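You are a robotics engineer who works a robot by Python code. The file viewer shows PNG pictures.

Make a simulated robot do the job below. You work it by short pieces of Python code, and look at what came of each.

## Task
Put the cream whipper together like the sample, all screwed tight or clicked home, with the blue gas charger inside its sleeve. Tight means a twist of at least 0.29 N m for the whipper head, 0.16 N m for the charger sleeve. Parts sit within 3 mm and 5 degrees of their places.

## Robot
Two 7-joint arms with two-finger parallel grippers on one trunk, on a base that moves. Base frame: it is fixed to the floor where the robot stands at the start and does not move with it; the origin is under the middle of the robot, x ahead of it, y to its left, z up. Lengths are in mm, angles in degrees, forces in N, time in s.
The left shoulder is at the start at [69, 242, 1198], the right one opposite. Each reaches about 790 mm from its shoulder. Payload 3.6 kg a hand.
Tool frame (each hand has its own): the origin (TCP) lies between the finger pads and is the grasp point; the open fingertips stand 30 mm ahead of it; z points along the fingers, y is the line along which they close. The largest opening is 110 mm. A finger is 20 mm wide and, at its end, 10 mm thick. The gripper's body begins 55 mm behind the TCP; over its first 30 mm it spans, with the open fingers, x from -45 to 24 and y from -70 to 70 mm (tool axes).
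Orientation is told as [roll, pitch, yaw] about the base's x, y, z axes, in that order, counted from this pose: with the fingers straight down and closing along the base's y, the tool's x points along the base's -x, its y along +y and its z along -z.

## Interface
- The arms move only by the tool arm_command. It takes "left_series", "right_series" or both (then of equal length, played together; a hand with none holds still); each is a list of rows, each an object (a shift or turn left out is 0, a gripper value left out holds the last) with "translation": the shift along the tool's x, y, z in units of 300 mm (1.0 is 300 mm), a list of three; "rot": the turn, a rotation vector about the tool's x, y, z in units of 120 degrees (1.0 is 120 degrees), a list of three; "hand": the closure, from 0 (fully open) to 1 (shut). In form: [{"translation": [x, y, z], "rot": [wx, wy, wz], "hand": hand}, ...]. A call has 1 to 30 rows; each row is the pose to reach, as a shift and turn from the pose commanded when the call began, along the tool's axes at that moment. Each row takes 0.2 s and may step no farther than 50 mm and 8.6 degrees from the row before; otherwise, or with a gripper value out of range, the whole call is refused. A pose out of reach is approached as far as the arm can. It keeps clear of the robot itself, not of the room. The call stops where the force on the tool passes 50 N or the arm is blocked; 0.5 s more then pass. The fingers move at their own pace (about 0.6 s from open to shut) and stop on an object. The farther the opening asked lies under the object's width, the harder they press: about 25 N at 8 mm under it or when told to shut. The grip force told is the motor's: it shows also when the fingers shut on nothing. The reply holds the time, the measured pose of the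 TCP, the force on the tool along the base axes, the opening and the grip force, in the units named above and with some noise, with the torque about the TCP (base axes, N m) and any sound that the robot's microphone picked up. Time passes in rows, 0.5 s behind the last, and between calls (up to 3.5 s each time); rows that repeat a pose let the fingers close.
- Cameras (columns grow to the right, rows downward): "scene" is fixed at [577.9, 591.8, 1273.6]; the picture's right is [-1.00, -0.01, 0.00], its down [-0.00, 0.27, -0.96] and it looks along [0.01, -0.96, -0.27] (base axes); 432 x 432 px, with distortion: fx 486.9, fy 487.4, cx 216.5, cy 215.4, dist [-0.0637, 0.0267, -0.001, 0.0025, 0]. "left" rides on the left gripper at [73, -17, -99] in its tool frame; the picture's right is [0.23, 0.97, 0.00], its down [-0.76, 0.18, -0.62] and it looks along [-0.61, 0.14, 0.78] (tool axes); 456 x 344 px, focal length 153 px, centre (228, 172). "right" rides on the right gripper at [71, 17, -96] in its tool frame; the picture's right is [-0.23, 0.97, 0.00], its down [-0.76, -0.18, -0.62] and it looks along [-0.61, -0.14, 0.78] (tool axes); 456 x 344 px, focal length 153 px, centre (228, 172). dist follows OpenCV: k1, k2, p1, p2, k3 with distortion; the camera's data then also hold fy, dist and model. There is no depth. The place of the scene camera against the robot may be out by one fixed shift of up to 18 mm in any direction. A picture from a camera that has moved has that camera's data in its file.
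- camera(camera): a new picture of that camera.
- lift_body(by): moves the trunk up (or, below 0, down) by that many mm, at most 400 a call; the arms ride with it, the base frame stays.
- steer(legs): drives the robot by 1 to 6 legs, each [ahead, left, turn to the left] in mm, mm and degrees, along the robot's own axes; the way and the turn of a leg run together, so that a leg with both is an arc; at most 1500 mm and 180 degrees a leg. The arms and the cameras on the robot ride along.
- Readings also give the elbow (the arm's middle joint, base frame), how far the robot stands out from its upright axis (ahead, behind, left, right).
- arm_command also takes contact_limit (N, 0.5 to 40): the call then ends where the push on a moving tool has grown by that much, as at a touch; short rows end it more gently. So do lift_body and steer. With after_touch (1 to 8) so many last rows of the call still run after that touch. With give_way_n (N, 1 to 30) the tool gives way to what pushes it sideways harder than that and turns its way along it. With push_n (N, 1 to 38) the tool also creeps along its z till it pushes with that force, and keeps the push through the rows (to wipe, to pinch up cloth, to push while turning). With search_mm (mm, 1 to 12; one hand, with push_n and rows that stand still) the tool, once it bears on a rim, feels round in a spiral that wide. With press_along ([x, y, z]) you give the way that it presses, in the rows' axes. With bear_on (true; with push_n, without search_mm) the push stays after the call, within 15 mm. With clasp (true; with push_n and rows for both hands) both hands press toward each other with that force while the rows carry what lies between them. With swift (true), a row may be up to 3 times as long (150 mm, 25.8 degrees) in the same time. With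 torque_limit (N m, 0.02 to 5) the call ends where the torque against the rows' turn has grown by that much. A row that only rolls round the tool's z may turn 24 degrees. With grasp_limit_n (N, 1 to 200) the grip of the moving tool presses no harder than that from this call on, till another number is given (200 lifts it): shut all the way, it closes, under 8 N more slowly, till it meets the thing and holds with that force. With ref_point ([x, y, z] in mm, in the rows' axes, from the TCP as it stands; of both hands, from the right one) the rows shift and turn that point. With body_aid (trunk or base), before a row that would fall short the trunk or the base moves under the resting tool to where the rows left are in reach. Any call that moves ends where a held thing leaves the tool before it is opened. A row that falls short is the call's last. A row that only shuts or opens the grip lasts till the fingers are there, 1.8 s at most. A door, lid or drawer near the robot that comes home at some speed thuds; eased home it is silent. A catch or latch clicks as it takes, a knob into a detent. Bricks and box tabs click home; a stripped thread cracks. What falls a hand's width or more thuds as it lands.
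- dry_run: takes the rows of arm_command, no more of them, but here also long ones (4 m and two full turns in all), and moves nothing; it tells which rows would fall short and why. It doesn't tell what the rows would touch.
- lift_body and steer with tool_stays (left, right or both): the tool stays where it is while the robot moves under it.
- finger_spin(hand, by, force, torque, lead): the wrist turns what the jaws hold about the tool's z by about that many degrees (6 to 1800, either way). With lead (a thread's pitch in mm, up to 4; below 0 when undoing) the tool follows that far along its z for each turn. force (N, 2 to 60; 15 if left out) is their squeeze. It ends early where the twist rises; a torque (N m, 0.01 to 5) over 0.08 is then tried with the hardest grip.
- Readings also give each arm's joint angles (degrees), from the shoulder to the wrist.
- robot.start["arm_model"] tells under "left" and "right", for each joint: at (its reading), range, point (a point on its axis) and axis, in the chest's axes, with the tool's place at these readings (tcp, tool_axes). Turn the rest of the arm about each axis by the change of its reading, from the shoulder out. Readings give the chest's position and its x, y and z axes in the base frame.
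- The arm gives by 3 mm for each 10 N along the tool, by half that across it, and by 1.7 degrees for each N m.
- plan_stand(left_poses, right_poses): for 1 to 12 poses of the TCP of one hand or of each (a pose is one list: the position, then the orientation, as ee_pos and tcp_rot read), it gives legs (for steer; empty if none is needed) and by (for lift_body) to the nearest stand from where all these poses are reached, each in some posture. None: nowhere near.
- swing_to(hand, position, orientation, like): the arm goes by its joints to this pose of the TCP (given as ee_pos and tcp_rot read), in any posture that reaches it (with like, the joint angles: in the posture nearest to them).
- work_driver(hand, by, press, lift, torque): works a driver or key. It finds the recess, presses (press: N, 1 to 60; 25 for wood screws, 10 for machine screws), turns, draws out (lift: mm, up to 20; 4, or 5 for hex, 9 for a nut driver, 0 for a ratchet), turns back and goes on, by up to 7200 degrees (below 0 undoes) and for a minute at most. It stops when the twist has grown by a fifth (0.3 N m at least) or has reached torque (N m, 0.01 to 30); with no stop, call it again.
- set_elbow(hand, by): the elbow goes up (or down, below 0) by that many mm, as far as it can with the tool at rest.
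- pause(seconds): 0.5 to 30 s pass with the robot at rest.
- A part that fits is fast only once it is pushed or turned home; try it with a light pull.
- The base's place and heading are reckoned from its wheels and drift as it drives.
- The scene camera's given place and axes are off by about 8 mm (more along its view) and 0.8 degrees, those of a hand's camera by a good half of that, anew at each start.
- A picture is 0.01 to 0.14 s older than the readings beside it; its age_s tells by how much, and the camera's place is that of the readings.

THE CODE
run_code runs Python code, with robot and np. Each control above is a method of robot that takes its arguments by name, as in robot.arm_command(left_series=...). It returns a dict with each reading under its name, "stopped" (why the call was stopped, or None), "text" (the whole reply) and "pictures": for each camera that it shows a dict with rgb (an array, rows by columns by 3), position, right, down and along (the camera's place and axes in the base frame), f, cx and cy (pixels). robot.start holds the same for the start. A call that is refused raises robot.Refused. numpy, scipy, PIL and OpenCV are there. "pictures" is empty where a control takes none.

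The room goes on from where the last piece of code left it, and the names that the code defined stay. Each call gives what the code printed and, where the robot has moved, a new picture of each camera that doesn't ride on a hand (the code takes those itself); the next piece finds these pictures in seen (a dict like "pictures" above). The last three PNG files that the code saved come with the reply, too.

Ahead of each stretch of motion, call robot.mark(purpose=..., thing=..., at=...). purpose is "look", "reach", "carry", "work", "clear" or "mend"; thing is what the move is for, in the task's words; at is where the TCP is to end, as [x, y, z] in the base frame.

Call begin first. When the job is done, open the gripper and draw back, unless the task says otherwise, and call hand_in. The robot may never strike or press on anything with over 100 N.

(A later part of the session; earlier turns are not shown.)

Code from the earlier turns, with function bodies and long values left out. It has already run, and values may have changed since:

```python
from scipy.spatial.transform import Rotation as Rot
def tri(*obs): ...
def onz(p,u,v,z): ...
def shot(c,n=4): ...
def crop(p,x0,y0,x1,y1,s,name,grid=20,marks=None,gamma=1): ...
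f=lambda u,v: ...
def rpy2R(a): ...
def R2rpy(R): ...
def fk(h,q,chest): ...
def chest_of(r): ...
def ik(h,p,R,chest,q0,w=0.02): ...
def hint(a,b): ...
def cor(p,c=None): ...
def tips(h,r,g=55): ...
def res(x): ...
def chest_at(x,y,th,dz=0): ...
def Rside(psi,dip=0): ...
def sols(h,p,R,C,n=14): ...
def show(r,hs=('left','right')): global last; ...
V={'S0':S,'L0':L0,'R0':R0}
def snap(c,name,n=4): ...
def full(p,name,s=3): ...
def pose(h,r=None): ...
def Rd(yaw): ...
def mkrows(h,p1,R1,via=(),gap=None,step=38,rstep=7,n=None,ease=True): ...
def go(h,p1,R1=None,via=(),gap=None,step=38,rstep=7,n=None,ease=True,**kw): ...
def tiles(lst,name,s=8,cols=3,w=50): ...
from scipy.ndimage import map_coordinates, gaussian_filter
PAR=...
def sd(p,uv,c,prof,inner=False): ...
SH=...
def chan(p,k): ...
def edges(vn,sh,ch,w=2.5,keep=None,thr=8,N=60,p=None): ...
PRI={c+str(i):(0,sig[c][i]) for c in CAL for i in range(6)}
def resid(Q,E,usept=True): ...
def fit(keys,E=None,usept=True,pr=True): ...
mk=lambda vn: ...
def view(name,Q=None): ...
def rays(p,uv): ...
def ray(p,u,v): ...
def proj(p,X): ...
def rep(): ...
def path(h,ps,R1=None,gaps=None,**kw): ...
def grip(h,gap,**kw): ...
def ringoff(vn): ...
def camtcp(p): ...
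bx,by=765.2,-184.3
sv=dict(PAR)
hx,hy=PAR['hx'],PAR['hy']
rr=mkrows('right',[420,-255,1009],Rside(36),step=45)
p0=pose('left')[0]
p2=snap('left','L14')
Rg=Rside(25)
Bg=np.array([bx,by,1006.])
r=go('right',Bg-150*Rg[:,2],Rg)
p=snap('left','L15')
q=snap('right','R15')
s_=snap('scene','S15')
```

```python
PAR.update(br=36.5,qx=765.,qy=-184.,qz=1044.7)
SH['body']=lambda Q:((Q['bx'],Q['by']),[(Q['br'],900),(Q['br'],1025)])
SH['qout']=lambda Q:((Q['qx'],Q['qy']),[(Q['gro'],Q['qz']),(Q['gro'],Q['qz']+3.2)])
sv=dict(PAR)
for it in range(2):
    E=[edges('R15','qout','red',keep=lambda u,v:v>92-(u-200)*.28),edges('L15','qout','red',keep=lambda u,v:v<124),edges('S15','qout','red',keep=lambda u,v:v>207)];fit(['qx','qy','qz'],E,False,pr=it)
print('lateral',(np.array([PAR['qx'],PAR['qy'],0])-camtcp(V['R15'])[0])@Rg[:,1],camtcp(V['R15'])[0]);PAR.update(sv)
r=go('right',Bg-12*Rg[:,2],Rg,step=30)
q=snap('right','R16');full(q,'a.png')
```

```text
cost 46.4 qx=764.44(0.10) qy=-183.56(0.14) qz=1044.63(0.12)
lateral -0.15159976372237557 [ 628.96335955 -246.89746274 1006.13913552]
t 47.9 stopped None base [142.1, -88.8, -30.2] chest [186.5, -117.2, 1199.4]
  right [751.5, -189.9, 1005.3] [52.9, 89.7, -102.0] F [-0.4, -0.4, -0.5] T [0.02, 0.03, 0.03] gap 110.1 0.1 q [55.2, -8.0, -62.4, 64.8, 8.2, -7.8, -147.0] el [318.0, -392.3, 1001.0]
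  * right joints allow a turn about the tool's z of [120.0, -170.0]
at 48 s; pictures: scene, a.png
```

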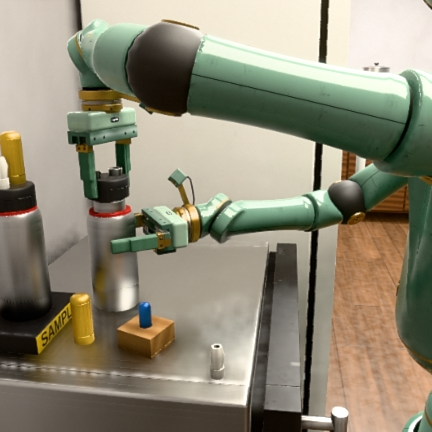

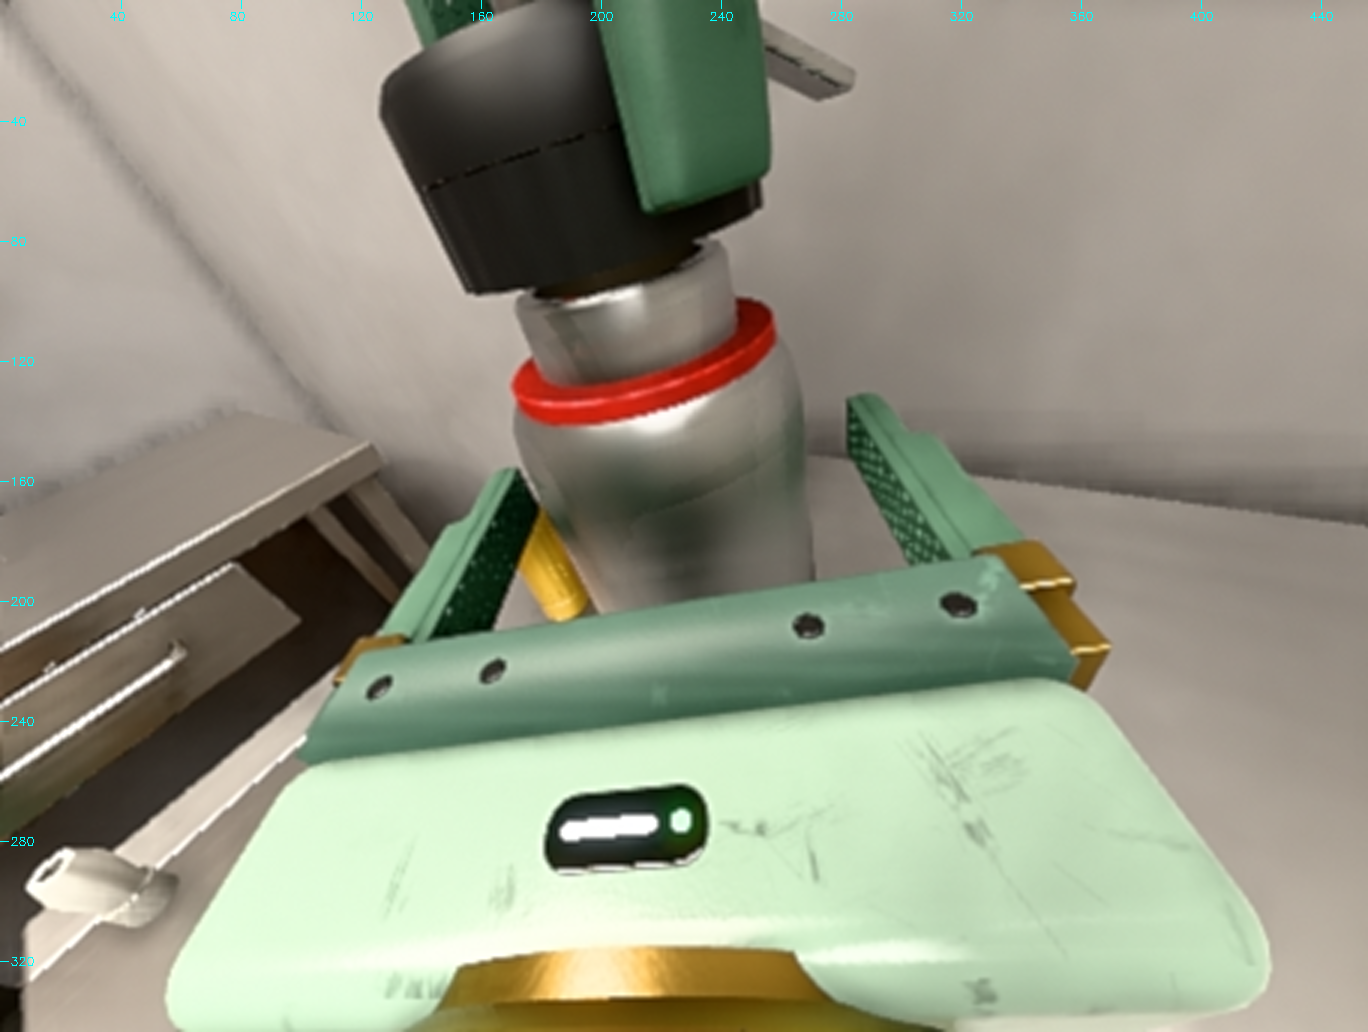

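```python
grip('right',55,grasp_limit_n=40)
p=snap('left','L17');q=snap('right','R17');s_=snap('scene','S17')
PAR.update(ux=764.,uy=-183.5,uz=1072.8,ur=34.7)
SH['hd']=lambda Q:((Q['ux'],Q['uy']),[(Q['ur'],Q['uz']),(Q['ur'],Q['uz']+19),(Q['ur']-.5,Q['uz']+29),(Q['ur']-3,Q['uz']+32.3)])
SH['neck']=lambda Q:((Q['bx'],Q['by']),[(Q['nr'],Q['bz']-18),(Q['nr'],Q['bz']-.5)])
def lat(p,uv,c):
    # signed sideways distance of the rays from the upright axis through c (+ is to the left of the view)
    o,d=rays(p,uv);d=d[:,:2]/np.linalg.norm(d[:,:2],axis=1,keepdims=True);w=np.array(c)-o[:2];return w[0]*d[:,1]-w[1]*d[:,0]
sv=dict(PAR);mkk={}
for vn,kh,kq in(('R17',lambda u,v:((u<160)&(v>35)&(v<94))|((u>250)&(v>60)&(v<69)),lambda u,v:(v>124-(u-172)*.27)),('L17',lambda u,v:(v<178)|(u>228),lambda u,v:v<124),('S17',lambda u,v:(u>100)&(v>184),lambda u,v:v>207)):
    for it in range(2):
        E=[edges(vn,'hd','nr',keep=kh),edges(vn,'qout','red',keep=kq)]
        for k in('ux','qx'):PRI[k]=(764.5,2)
        for k in('uy','qy'):PRI[k]=(-183.7,2)
        fit(['ux','uy','qx','qy'],E,False,pr=it)
    mkk[vn]=np.vstack([e['uv'] for e in E])
    if vn=='R17':
        print('head',lat(view(vn),E[0]['uv'],[765,-184]).round(1))
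        for ch in('dark','lum'):
            e=edges(vn,'neck',ch,keep=lambda u,v:((u<182)&(v>102)&(v<120))|((u>240)&(v>85)&(v<102)),thr=4,N=120);print('neck',lat(view(vn),e['uv'],[765,-184]).round(1))
    PAR.update(sv)
tiles([(p,230,150,mkk['L17']),(q,195,80,mkk['R17']),(s_,110,190,mkk['S17'])],'a.png',s=5,w=140,cols=2)
```

```text
t 48.5 stopped None base [142.1, -88.7, -30.2] chest [186.7, -116.8, 1199.4]
  right [751.1, -189.5, 1005.4] [55.8, 89.7, -99.0] F [-0.3, 0.8, -0.1] T [-0.02, -0.1, 0.03] gap 78.4 25.4 q [55.2, -7.9, -62.4, 65.1, 8.2, -8.0, -147.0] el [318.0, -392.3, 1001.0]
  * left_mean force [0.18, -0.09, -1.09]
  * right_mean force [-0.42, 0.36, 0.07]
  * right joints allow a turn about the tool's z of [120.0, -170.0]
cost 24.4 ux=766.22(0.18) uy=-182.84(0.19) qx=764.32(0.14) qy=-184.73(0.13)
head [-34.1  34.   34.   34.3  33.9  34.2  34.2  34.2  34.3  34.1 -33.7]
neck [ 24.8  24.9  25.5  25.6  25.6  25.6  25.6  25.6  25.6  25.6  25.6  25.5 -25.8 -25.8 -25.7 -25.9 -25.9 -25.8 -25.8 -26.2]
neck [ 26.2 -25.9 -26.1 -26.1]
cost 40.0 ux=765.70(0.15) uy=-183.01(0.16) qx=764.68(0.10) qy=-183.46(0.14)
cost 35.3 ux=766.44(0.28) uy=-177.14(0.80) qx=766.37(0.30) qy=-187.81(0.53)
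at 49 s; pictures: scene, a.png
```

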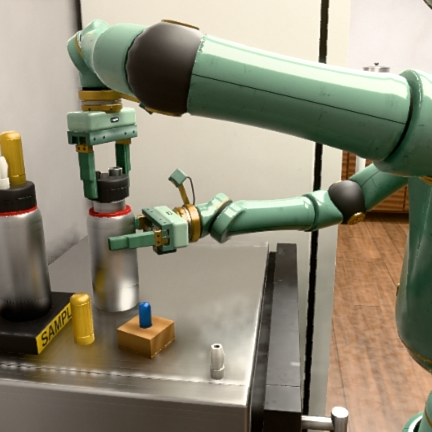

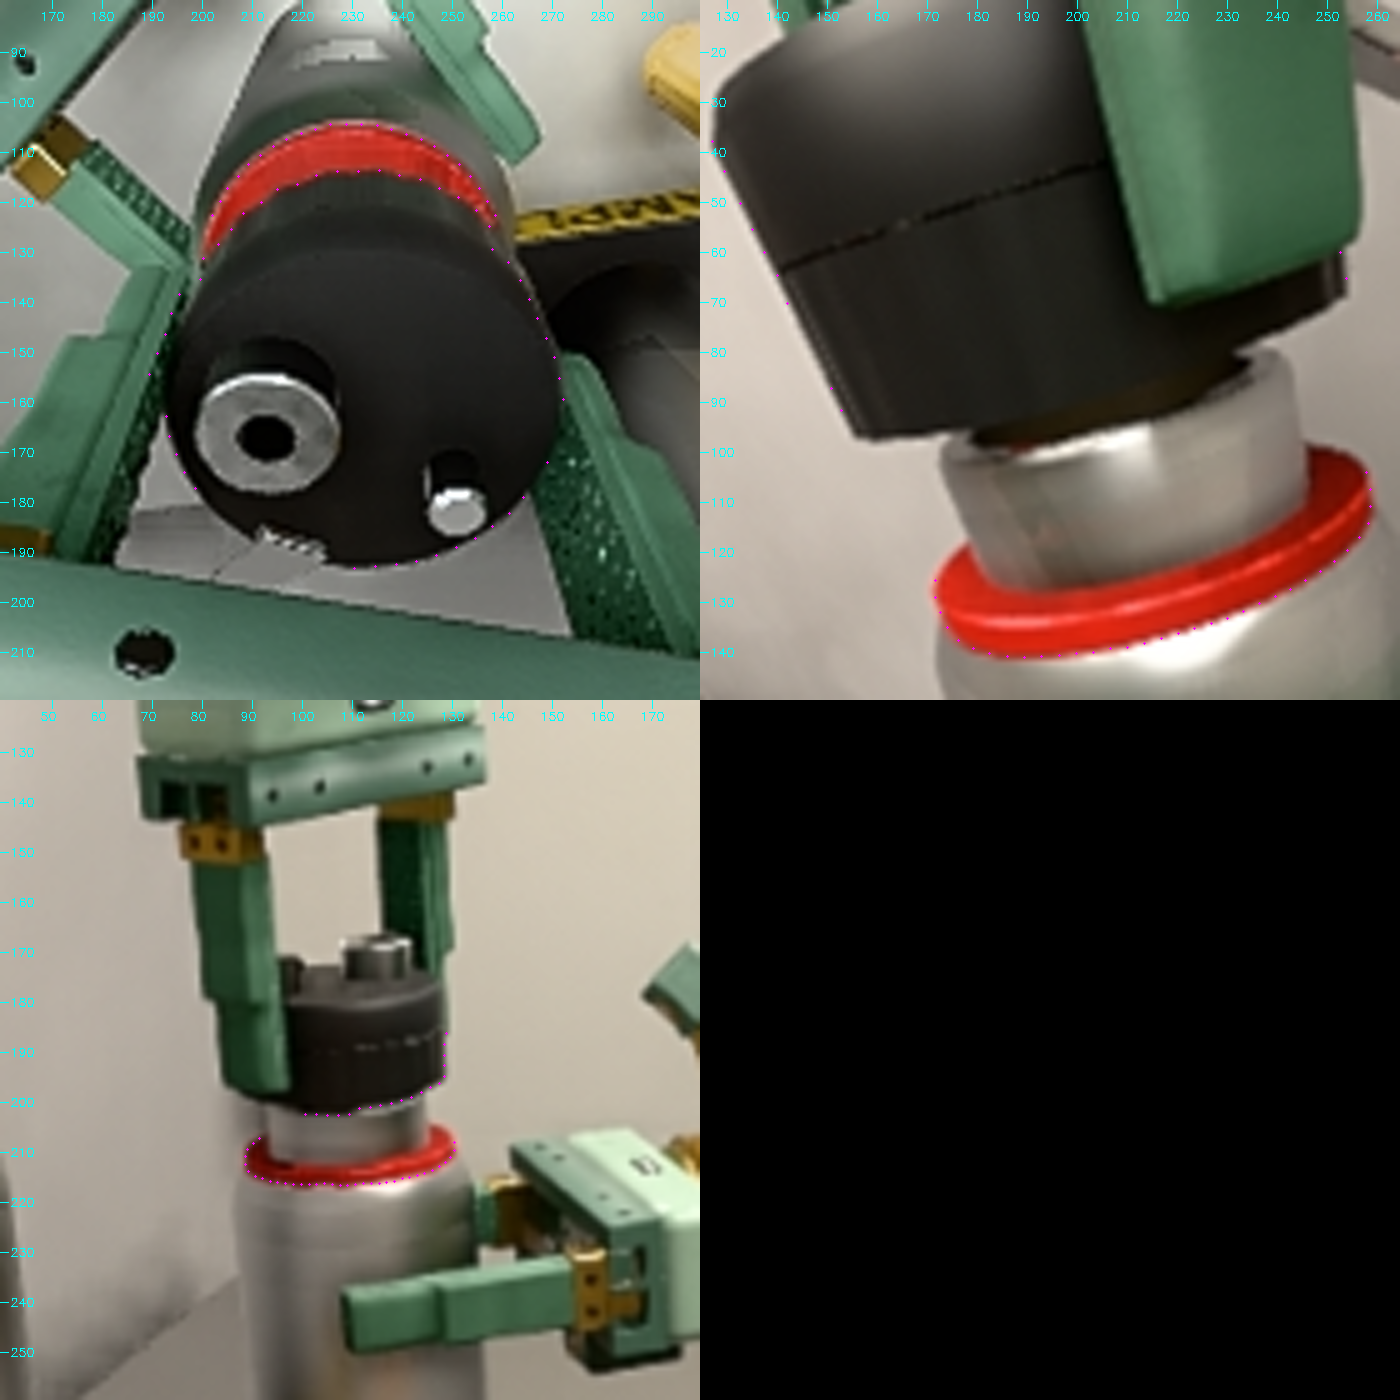

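```python
for k in('ux','qx','uy','qy'):PRI.pop(k)
robot.mark(purpose='carry',thing='whipper head',at=[bx,by,1088])
p0=pose('left')[0];x,y=p0[:2]+[-.4,-.5]
path('left',[[x,y,z] for z in np.r_[1105,np.arange(1103,1079,-1.5)]],Rd(-30),contact_limit=5)
def look3(n,name='a.png',ls=(230,150),rs=(200,80),ss=(110,190)):
    p=snap('left','L%s'%n);q=snap('right','R%s'%n);s_=snap('scene','S%s'%n);tiles([(p,*ls),(q,*rs),(s_,*ss)],name,s=3,w=170,cols=3)
look3(18)
```

```text
t 51.6 stopped stopped in row 13 (left hand): the force on the tool changed by as much as was asked; the commanded pose now lies on the row's line, as far along as the tool got base [142.1, -88.8, -30.2] chest [186.5, -117.2, 1199.4]
  left [765.5, -183.9, 1092.5] [-0.3, 0.0, -30.3] F [-0.7, -2.2, -0.6] T [-0.03, 0.07, -0.01] gap 68.9 25.5 q [111.9, 33.6, -98.1, 72.1, 139.0, -114.1, 75.8] el [630.3, 75.3, 1262.1]
  * left joints allow a turn about the tool's z of [280.0, -120.0]
  * stopped in row 13 (left hand) the force on the tool changed by as much as was asked; the commanded pose now lies on the row's line, as far along as the tool got
at 52 s; pictures: scene, a.png
```

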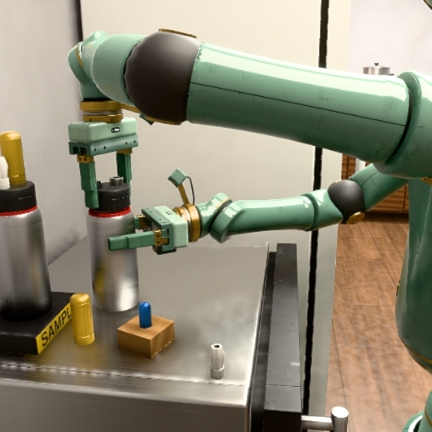

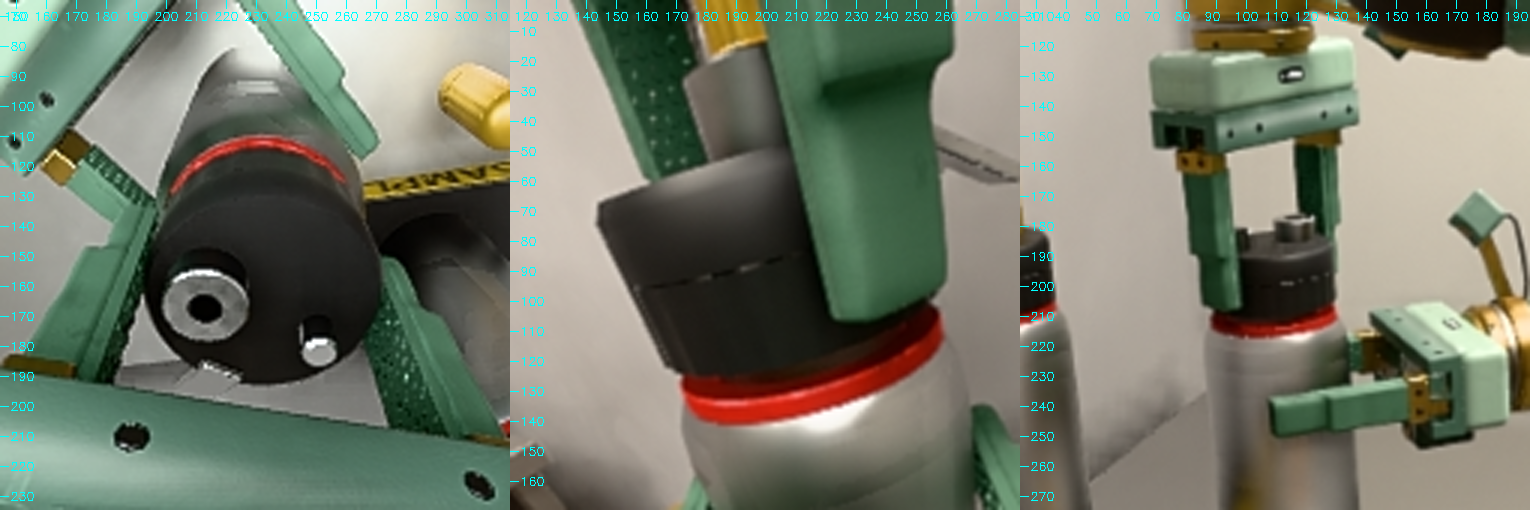

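```python
def turn(h,deg,step=15,dz=0,hold=0,dxy=(0,0),**kw):
    n=int(np.ceil(abs(deg)/step));R=pose(h)[1];sh=R.T@np.array([*dxy,0.])
    rows=[{'translation':((sh*min(1,i/2)+[0,0,dz*i/n])/300).tolist(),'rot':[0,0,deg*i/n/120]} for i in range(1,n+1)];rows+=rows[-1:]*hold
    r=robot.arm_command(**{h+'_series':rows},**kw);show(r);return r
robot.mark(purpose='work',thing='whipper head',at=[bx,by,1083])
turn('left',236,step=15,push_n=5,torque_limit=.3)
look3(19)
```

```text
t 55.4 stopped None base [142.1, -88.8, -30.2] chest [186.4, -117.3, 1199.4]
  left [765.1, -184.7, 1090.5] [-0.1, -0.1, 93.9] F [0.7, -3.4, 3.7] T [-0.18, 0.03, 0.04] gap 68.9 24.8 q [85.7, 26.8, -49.8, 72.1, 141.7, -164.9, -125.3] el [631.1, 41.4, 1154.0]
  right [752.4, -189.6, 1004.8] [58.3, 89.6, -96.6] F [-1.9, 2.2, 0.7] T [-0.07, -0.1, -0.01] gap 78.5 25.1 q [55.2, -8.1, -62.4, 64.8, 8.2, -8.0, -147.0] el [316.7, -395.4, 999.1]
  * left joints allow a turn about the tool's z of [40.0, -360.0]
at 55 s; pictures: scene, a.png
```

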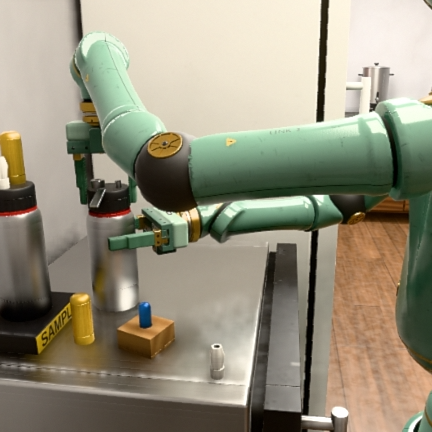

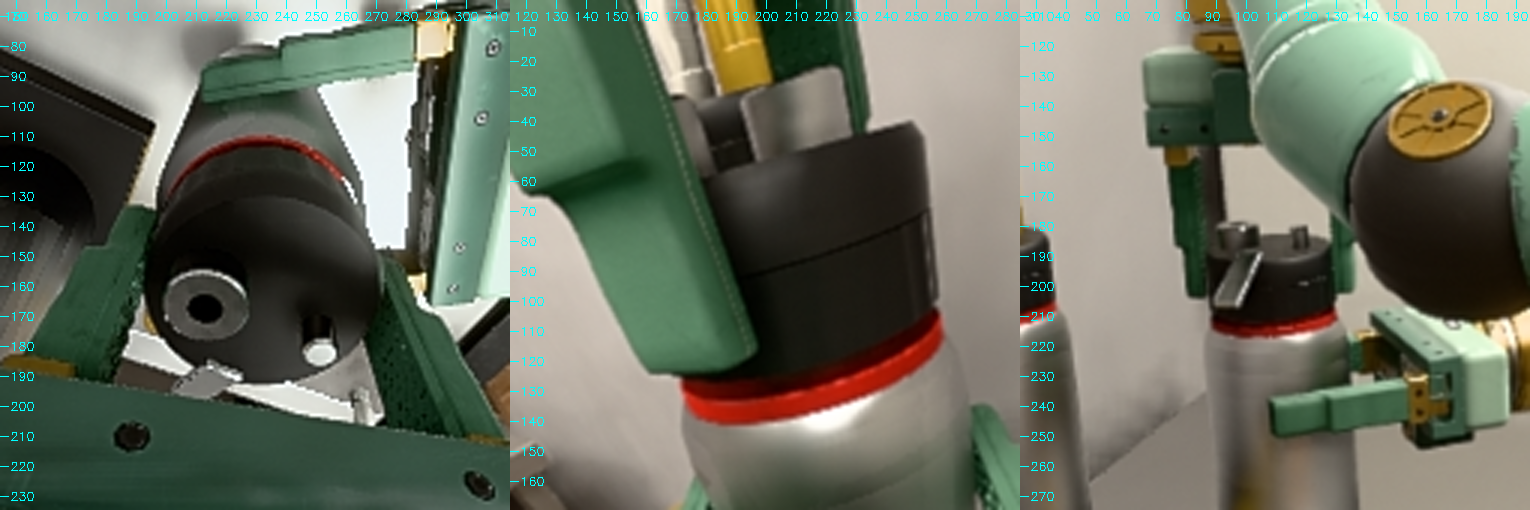

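```python
def rewind(h,deg,lift,gopen,gshut,dxy=(0,0),dz=0):
    R=pose(h)[1];n=int(np.ceil(deg/23.5));up=R.T@np.array([*dxy,lift])/300;dn=R.T@np.array([*dxy,dz])/300
    rows=[{'hand':1-gopen/110}]
    if lift:rows.append({'translation':up.tolist()})
    else:up=up*0
    rows+=[{'translation':up.tolist(),'rot':[0,0,-deg*i/n/120]} for i in range(1,n+1)]
    end={'translation':dn.tolist(),'rot':[0,0,-deg/120]}
    if lift:rows+=[{'translation':(up*.4+dn*.6).tolist(),'rot':end['rot']},end]
    rows+=[end]
    if gshut is not None:rows+=[{**end,'hand':1-gshut/110}]
    d=robot.dry_run(**{h+'_series':rows})['text'];print(d)
    assert d.startswith('every')
    r=robot.arm_command(**{h+'_series':rows});show(r);return r
def headgap(vn):
    sv=dict(PAR);PAR.update(ux=765.,uy=-184.,uz=pose('left')[0][2]-34.6);p=view(vn)
    o=p['position'];d=np.array([765,-184])-o[:2];d/=np.linalg.norm(d);out=[]
    for a in(-25,0,25):
        e=Rot.from_euler('z',a,degrees=True).apply([*d,0]);zs=np.arange(1041,1082,.25)
        uv=proj(p,np.c_[np.full(len(zs),765-34.3*e[0]),np.full(len(zs),-184-34.3*e[1]),zs]);I=map_coordinates(chan(p,'red'),[uv[:,1],uv[:,0]],order=1)
        out.append((zs[I>60].min(),zs[I>14].max()) if (I>60).any() else None)
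    PAR.update(sv);return out
print(headgap('R18'),headgap('R19'))
r=rewind('left',335,28,96,None)
look3(20)
```

```text
[(np.float64(1044.0), np.float64(1055.25)), (np.float64(1044.5), np.float64(1054.5)), (np.float64(1044.25), np.float64(1055.5))] [(np.float64(1045.0), np.float64(1055.25)), (np.float64(1045.25), np.float64(1054.25)), (np.float64(1044.75), np.float64(1054.75))]
every row is in reach
t 60.2 stopped None base [142.1, -88.8, -30.2] chest [185.6, -116.2, 1199.7]
  left [764.5, -184.1, 1089.3] [0.2, -0.3, 68.9] F [-0.2, 0.2, -0.2] T [0.0, 0.01, 0.01] gap 95.9 0.0 q [126.4, 28.3, -125.8, 72.1, 149.4, -95.5, 161.1] el [613.7, 62.2, 1319.9]
  right [752.7, -189.9, 1004.7] [47.7, 89.6, -107.2] F [-0.3, 1.3, -0.5] T [0.03, -0.1, -0.07] gap 78.5 24.4 q [55.3, -8.0, -62.4, 64.9, 8.3, -8.0, -146.9] el [316.7, -395.4, 999.1]
  * left joints allow a turn about the tool's z of [360.0, -20.0]
at 60 s; pictures: scene, a.png
```

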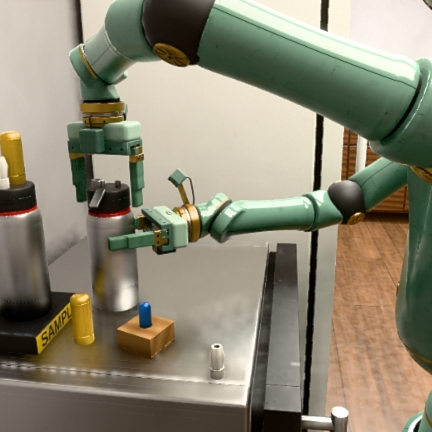

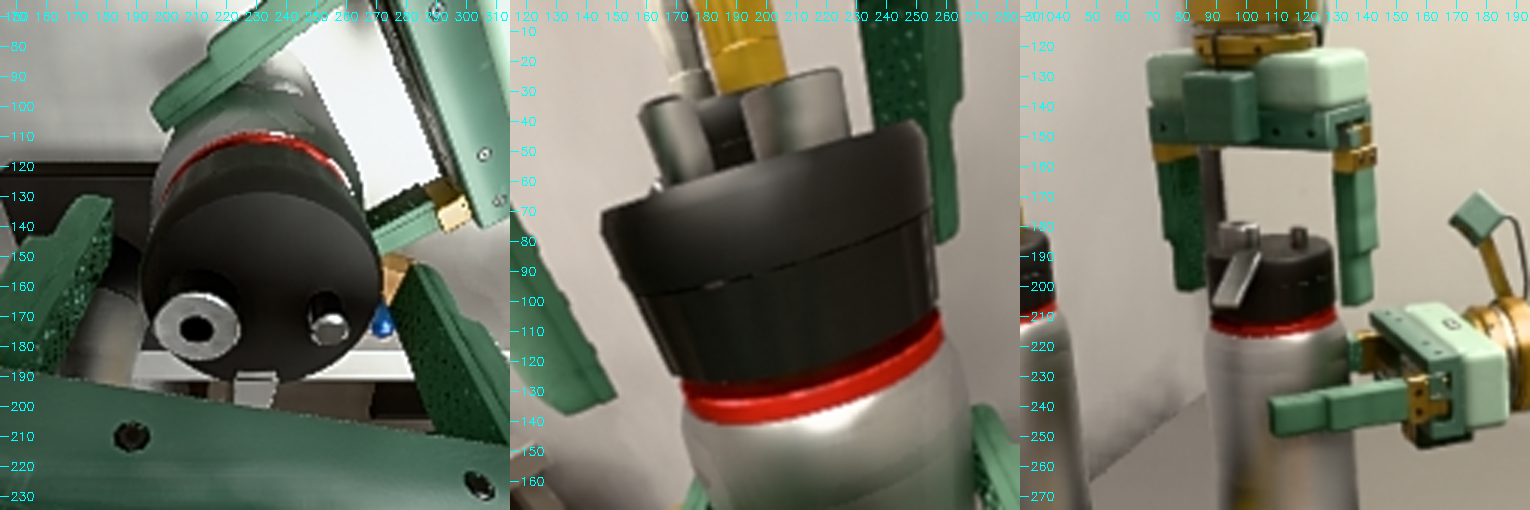

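```python
grip('left',55)
turn('left',345,step=15,push_n=4,torque_limit=.25)
look3(21);print(headgap('R21'))
```

```text
t 60.8 stopped None base [142.1, -88.8, -30.2] chest [185.9, -116.3, 1199.7]
  left [764.3, -183.2, 1087.3] [0.3, -0.3, 68.9] F [3.1, -1.2, 0.3] T [0.0, -0.01, -0.04] gap 68.6 25.4 q [126.4, 28.3, -125.8, 71.9, 149.5, -95.6, 161.1] el [613.7, 62.2, 1319.9]
  * left_mean force [2.11, -0.27, -0.01]
  * right_mean force [-2.09, 0.75, -0.17]
  * left joints allow a turn about the tool's z of [360.0, -20.0]
t 65.9 stopped None base [142.1, -88.8, -30.2] chest [185.6, -116.2, 1199.8]
  left [764.8, -182.3, 1086.4] [0.4, -0.1, 83.8] F [2.0, -1.4, 4.7] T [0.03, 0.02, 0.04] gap 68.6 25.1 q [85.4, 26.9, -49.8, 71.9, 141.6, -164.9, -135.4] el [632.0, 42.4, 1152.2]
  right [752.6, -189.6, 1004.7] [35.4, 89.7, -119.7] F [-1.7, 1.9, 0.2] T [0.01, 0.05, -0.02] gap 78.5 24.7 q [55.2, -8.0, -62.4, 65.0, 8.3, -8.2, -146.9] el [317.5, -393.6, 998.9]
  * left joints allow a turn about the tool's z of [30.0, -360.0]
[(np.float64(1045.25), np.float64(1053.25)), (np.float64(1045.25), np.float64(1052.5)), (np.float64(1044.75), np.float64(1052.25))]
at 66 s; pictures: scene, a.png
```

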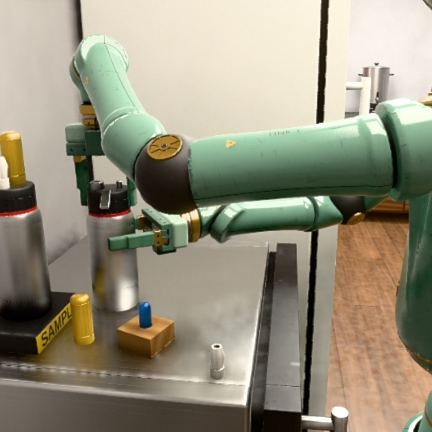

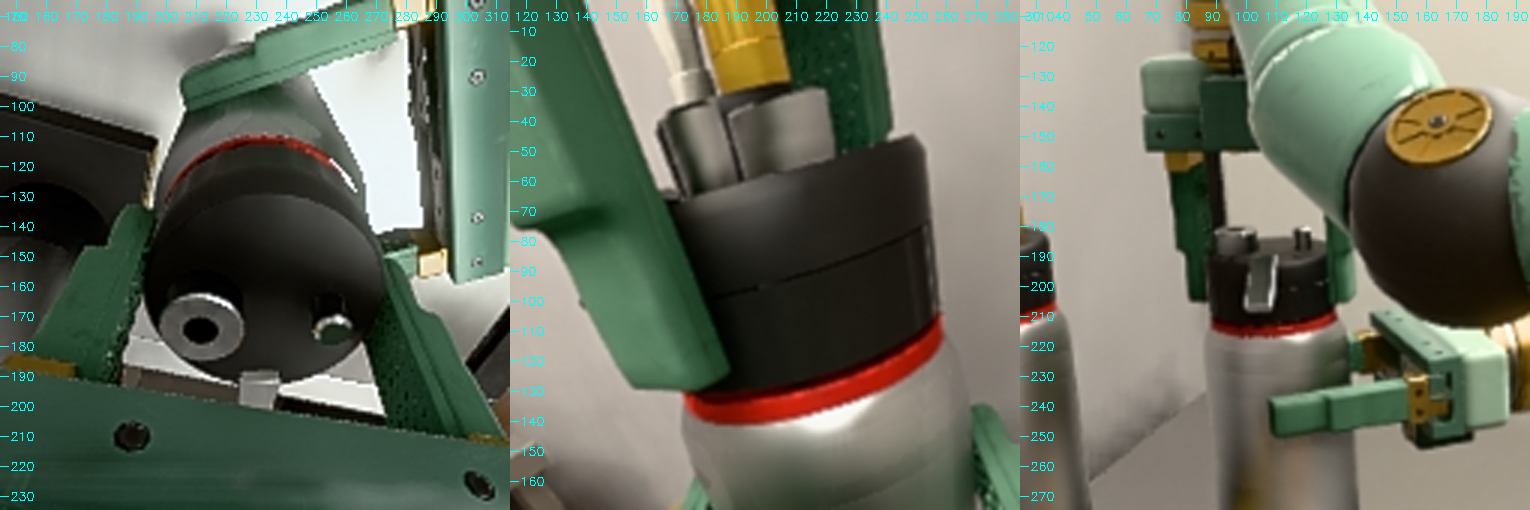

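```python
r=rewind('left',345,28,96,55,dxy=(.3,-.3),dz=1.5)
q=snap('right','R22');tiles([(V['R20'],205,90),(q,205,90)],'a.png',s=6,w=130,cols=2);print(headgap('R20'),headgap('R22'))
```

```text
every row is in reach
t 72.0 stopped None base [142.1, -88.8, -30.2] chest [187.7, -116.8, 1197.9]
  left [766.3, -183.8, 1086.2] [0.4, 0.0, 69.0] F [2.2, -1.7, -0.6] T [-0.02, 0.01, 0.06] gap 69.7 25.2 q [125.6, 28.7, -124.4, 71.9, 148.8, -96.2, 161.7] el [615.0, 61.0, 1312.4]
  right [752.7, -189.6, 1004.7] [28.0, 89.7, -126.9] F [-0.8, 3.4, 0.2] T [0.06, 0.01, -0.07] gap 78.5 25.0 q [55.4, -7.9, -62.5, 65.2, 8.5, -8.4, -146.8] el [316.3, -395.1, 1001.1]
  * left_mean force [1.68, -1.15, 0.17]
  * right_mean force [-1.26, 1.16, 0.22]
  * left joints allow a turn about the tool's z of [360.0, -20.0]
[(np.float64(1044.75), np.float64(1054.75)), (np.float64(1045.0), np.float64(1054.25)), (np.float64(1044.5), np.float64(1054.5))] [(np.float64(1044.5), np.float64(1052.75)), (np.float64(1045.0), np.float64(1052.5)), (np.float64(1044.5), np.float64(1052.25))]
at 72 s; pictures: scene, a.png
```

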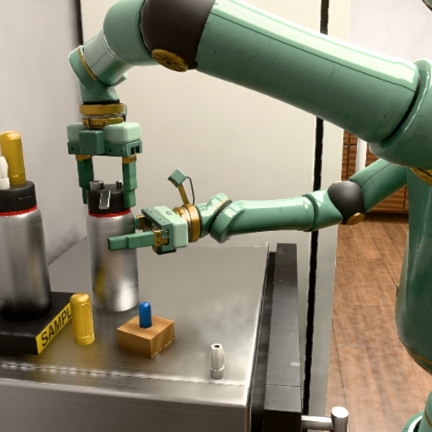

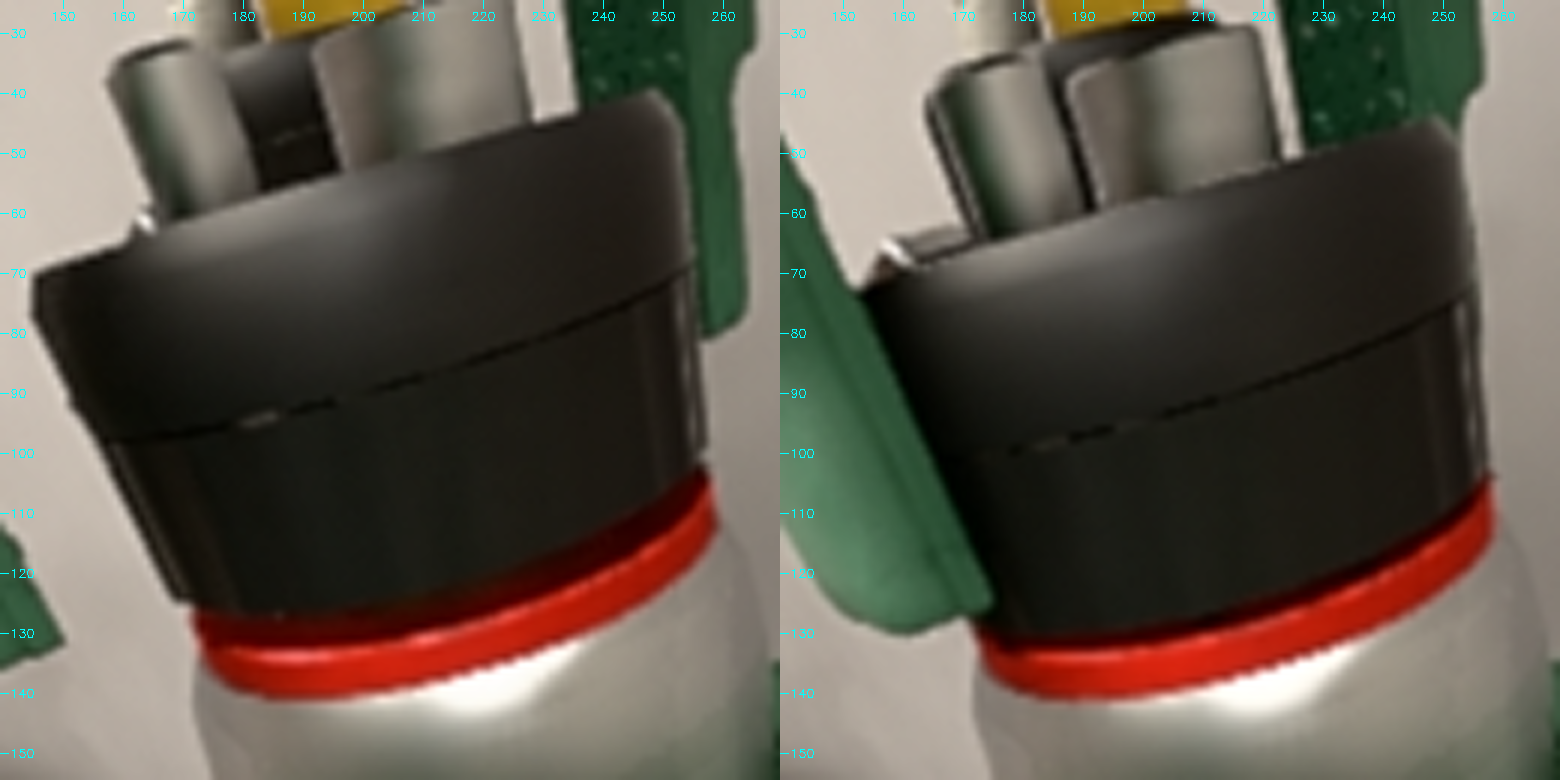

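```python
r=turn('left',240,step=8,push_n=4,torque_limit=.16,dxy=(.3,-.2))
q=snap('right','R23');tiles([(V['R22'],205,90),(q,205,90)],'a.png',s=5,w=130,cols=2);print(headgap('R23'))
```

```text
t 78.4 stopped None base [142.1, -88.8, -30.2] chest [187.4, -116.7, 1198.0]
  left [764.7, -183.6, 1085.8] [0.3, 0.1, -171.0] F [1.5, -2.3, 3.1] T [-0.23, 0.06, 0.06] gap 69.7 25.1 q [94.8, 32.2, -68.5, 72.8, 133.4, -137.5, -49.6] el [636.5, 61.9, 1190.0]
  right [752.7, -189.6, 1004.7] [28.3, 89.8, -126.7] F [0.5, 2.9, -0.5] T [0.01, -0.04, 0.1] gap 78.5 25.3 q [55.3, -8.0, -62.4, 65.1, 8.4, -8.4, -146.8] el [317.9, -394.6, 999.9]
  * left joints allow a turn about the tool's z of [140.0, -260.0]
[(np.float64(1044.5), np.float64(1051.75)), (np.float64(1045.0), np.float64(1051.25)), (np.float64(1044.75), np.float64(1051.25))]
at 78 s; pictures: scene, a.png
```

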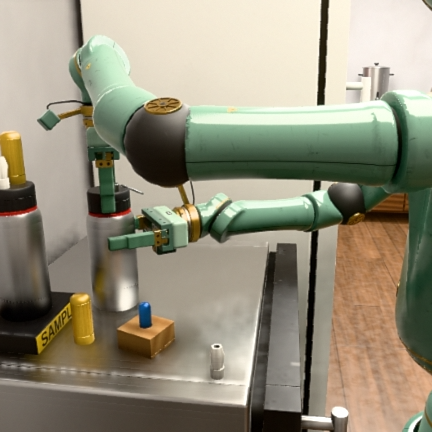

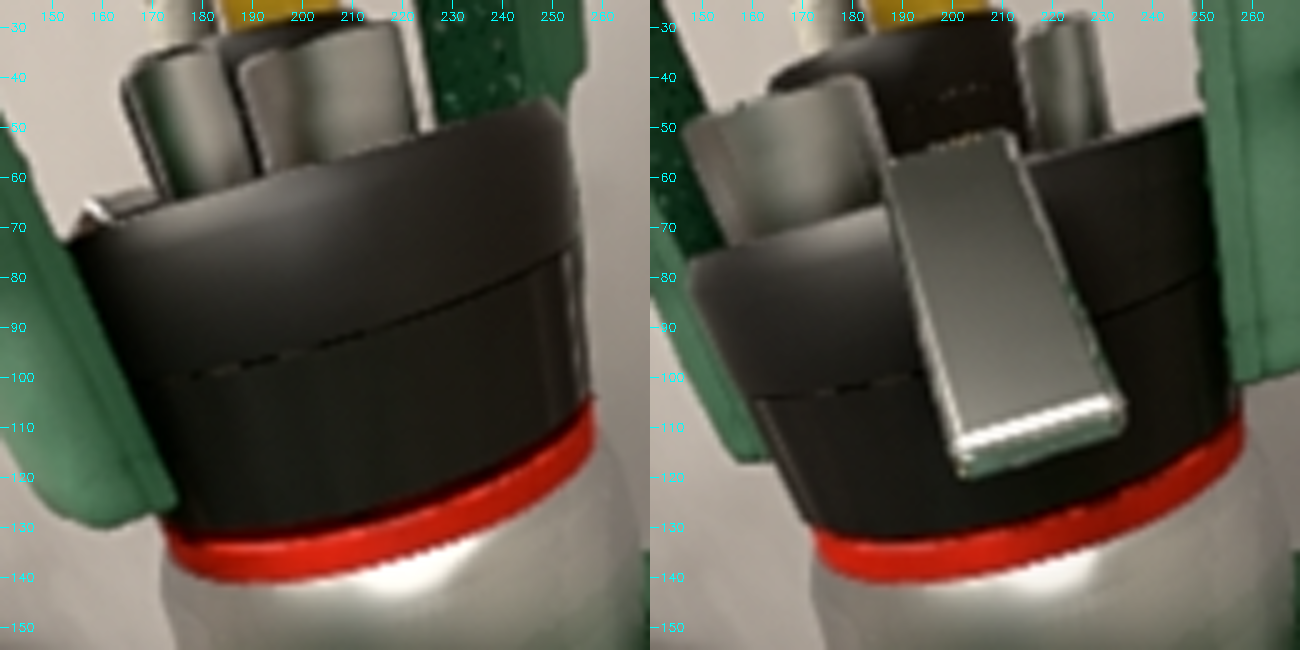

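```python
r=turn('left',116,step=4,push_n=4,torque_limit=.2)
q=snap('right','R24');tiles([(V['R23'],205,90),(q,205,90)],'a.png',s=5,w=130,cols=2);print(headgap('R24'))
```

```text
t 84.6 stopped None base [142.1, -88.8, -30.2] chest [187.4, -116.5, 1198.0]
  left [764.9, -183.8, 1085.3] [0.2, -0.1, 72.9] F [3.2, -1.8, 3.3] T [0.17, 0.08, 0.04] gap 69.7 24.9 q [85.1, 26.7, -49.4, 72.0, 141.4, -165.1, -146.3] el [633.3, 38.7, 1151.8]
  right [752.6, -189.5, 1004.8] [35.6, 89.7, -119.4] F [-1.0, 1.8, 0.0] T [0.03, -0.01, -0.02] gap 78.5 24.7 q [55.3, -8.0, -62.4, 65.2, 8.3, -8.3, -146.8] el [317.9, -394.6, 999.9]
  * left joints allow a turn about the tool's z of [20.0, -360.0]
[(np.float64(1044.5), np.float64(1051.25)), (np.float64(1044.75), np.float64(1050.75)), (np.float64(1044.5), np.float64(1051.25))]
at 85 s; pictures: scene, a.png
```

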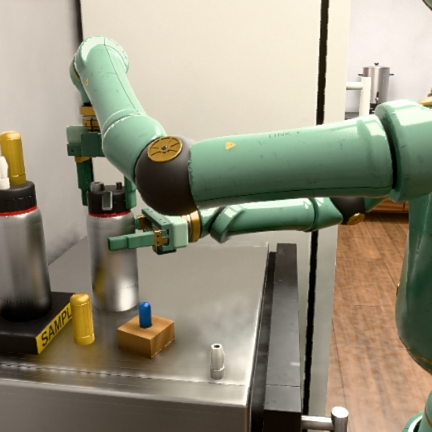

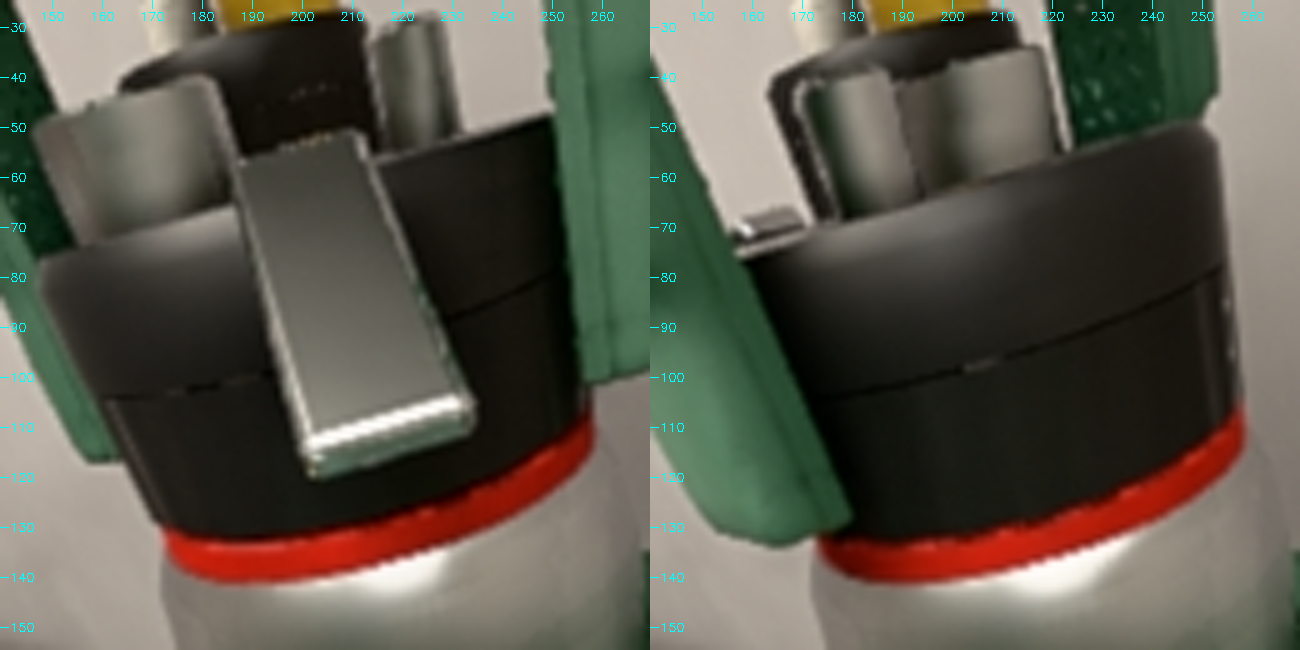

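```python
r=rewind('left',220,28,96,55,dxy=(.4,-.3),dz=1.5)
assert r['stopped'] is None and 66<r['left_finger_gap']<72
r=turn('left',120,step=4,push_n=4,torque_limit=.22)
q=snap('right','R25');tiles([(V['R24'],205,90),(q,205,90)],'a.png',s=5,w=130,cols=2);print(headgap('R25'))
```

```text
every row is in reach
t 89.7 stopped None base [142.1, -88.8, -30.2] chest [186.9, -117.5, 1196.9]
  left [765.3, -182.8, 1083.6] [0.0, 0.2, -67.2] F [2.0, 1.2, 0.7] T [0.01, -0.01, 0.0] gap 68.7 24.8 q [119.0, 31.9, -111.8, 72.6, 142.7, -104.1, 32.4] el [626.2, 71.2, 1282.6]
  right [752.7, -189.9, 1004.8] [27.6, 89.7, -127.2] F [-2.4, 0.7, 0.3] T [0.02, 0.03, 0.03] gap 78.5 24.5 q [55.4, -7.8, -62.4, 65.6, 8.5, -8.7, -146.7] el [319.9, -397.8, 994.8]
  * left_mean force [0.55, 0.41, -0.09]
  * right_mean force [-0.97, 0.56, 0.03]
  * left joints allow a turn about the tool's z of [240.0, -160.0]
t 96.2 stopped None base [142.1, -88.8, -30.2] chest [186.5, -117.6, 1197.0]
  left [764.2, -183.9, 1083.0] [0.0, 0.1, 173.0] F [4.5, 0.3, 3.2] T [0.07, -0.04, 0.07] gap 68.7 25.2 q [102.5, 33.7, -82.5, 72.7, 134.5, -125.3, -73.3] el [636.1, 69.5, 1222.1]
  right [752.2, -189.9, 1004.8] [49.3, 89.7, -105.7] F [-2.7, 0.4, 0.5] T [-0.05, -0.01, -0.04] gap 78.5 24.8 q [55.3, -7.8, -62.3, 65.7, 8.4, -8.7, -146.8] el [314.9, -394.4, 996.1]
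  * left joints allow a turn about the tool's z of [120.0, -280.0]
[(np.float64(1044.5), np.float64(1050.75)), (np.float64(1045.0), np.float64(1050.75)), (np.float64(1045.0), np.float64(1051.0))]
at 96 s; pictures: scene, a.png
```

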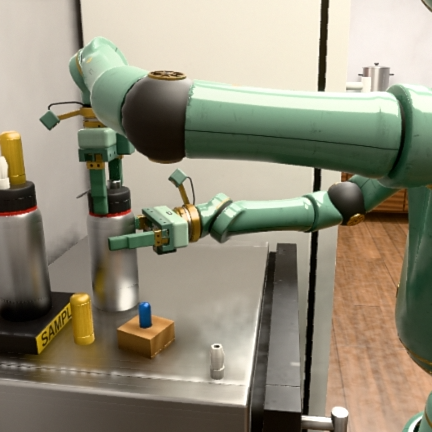

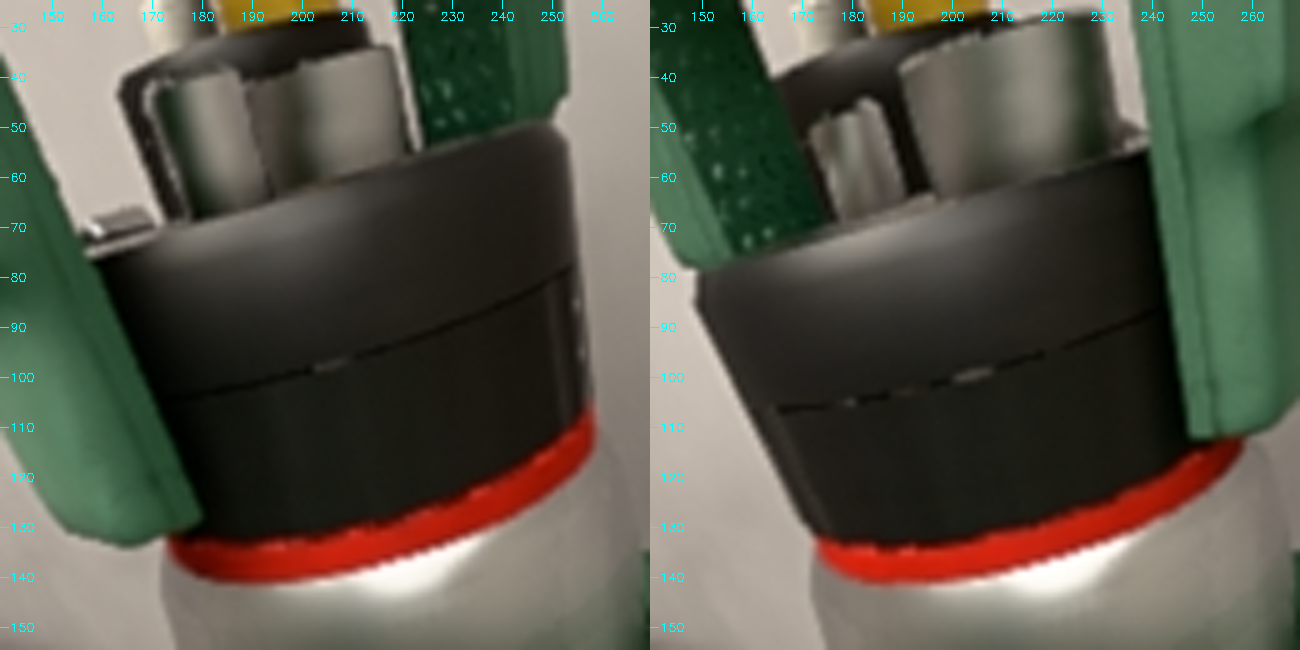

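```python
r=turn('left',104,step=4,push_n=4,torque_limit=.22,dxy=(.4,0))
q=snap('right','R26');tiles([(V['R25'],205,90),(q,205,90)],'a.png',s=5,w=130,cols=2);print(headgap('R26'))
```

```text
t 98.2 stopped stopped in row 8 (left hand): the torque grew by the amount asked; the commanded pose is now the measured one base [142.1, -88.8, -30.2] chest [186.8, -117.6, 1196.9]
  left [765.1, -184.2, 1082.0] [0.0, 0.0, 147.3] F [1.0, 1.2, 0.9] T [-0.01, 0.05, -0.34] gap 68.7 24.7 q [99.2, 33.0, -76.6, 72.5, 134.0, -130.5, -95.9] el [639.2, 66.2, 1206.6]
  right [752.1, -190.2, 1004.8] [17.5, 89.7, -137.4] F [0.8, -0.4, -0.6] T [0.02, 0.01, 0.33] gap 78.5 25.3 q [55.5, -7.6, -62.5, 65.9, 8.7, -8.9, -146.5] el [315.5, -395.4, 998.1]
  * left joints allow a turn about the tool's z of [100.0, -300.0]
  * stopped in row 8 (left hand) the torque grew by the amount asked; the commanded pose is now the measured one
[(np.float64(1043.75), np.float64(1050.25)), (np.float64(1044.25), np.float64(1049.75)), None]
at 98 s; pictures: scene, a.png
```

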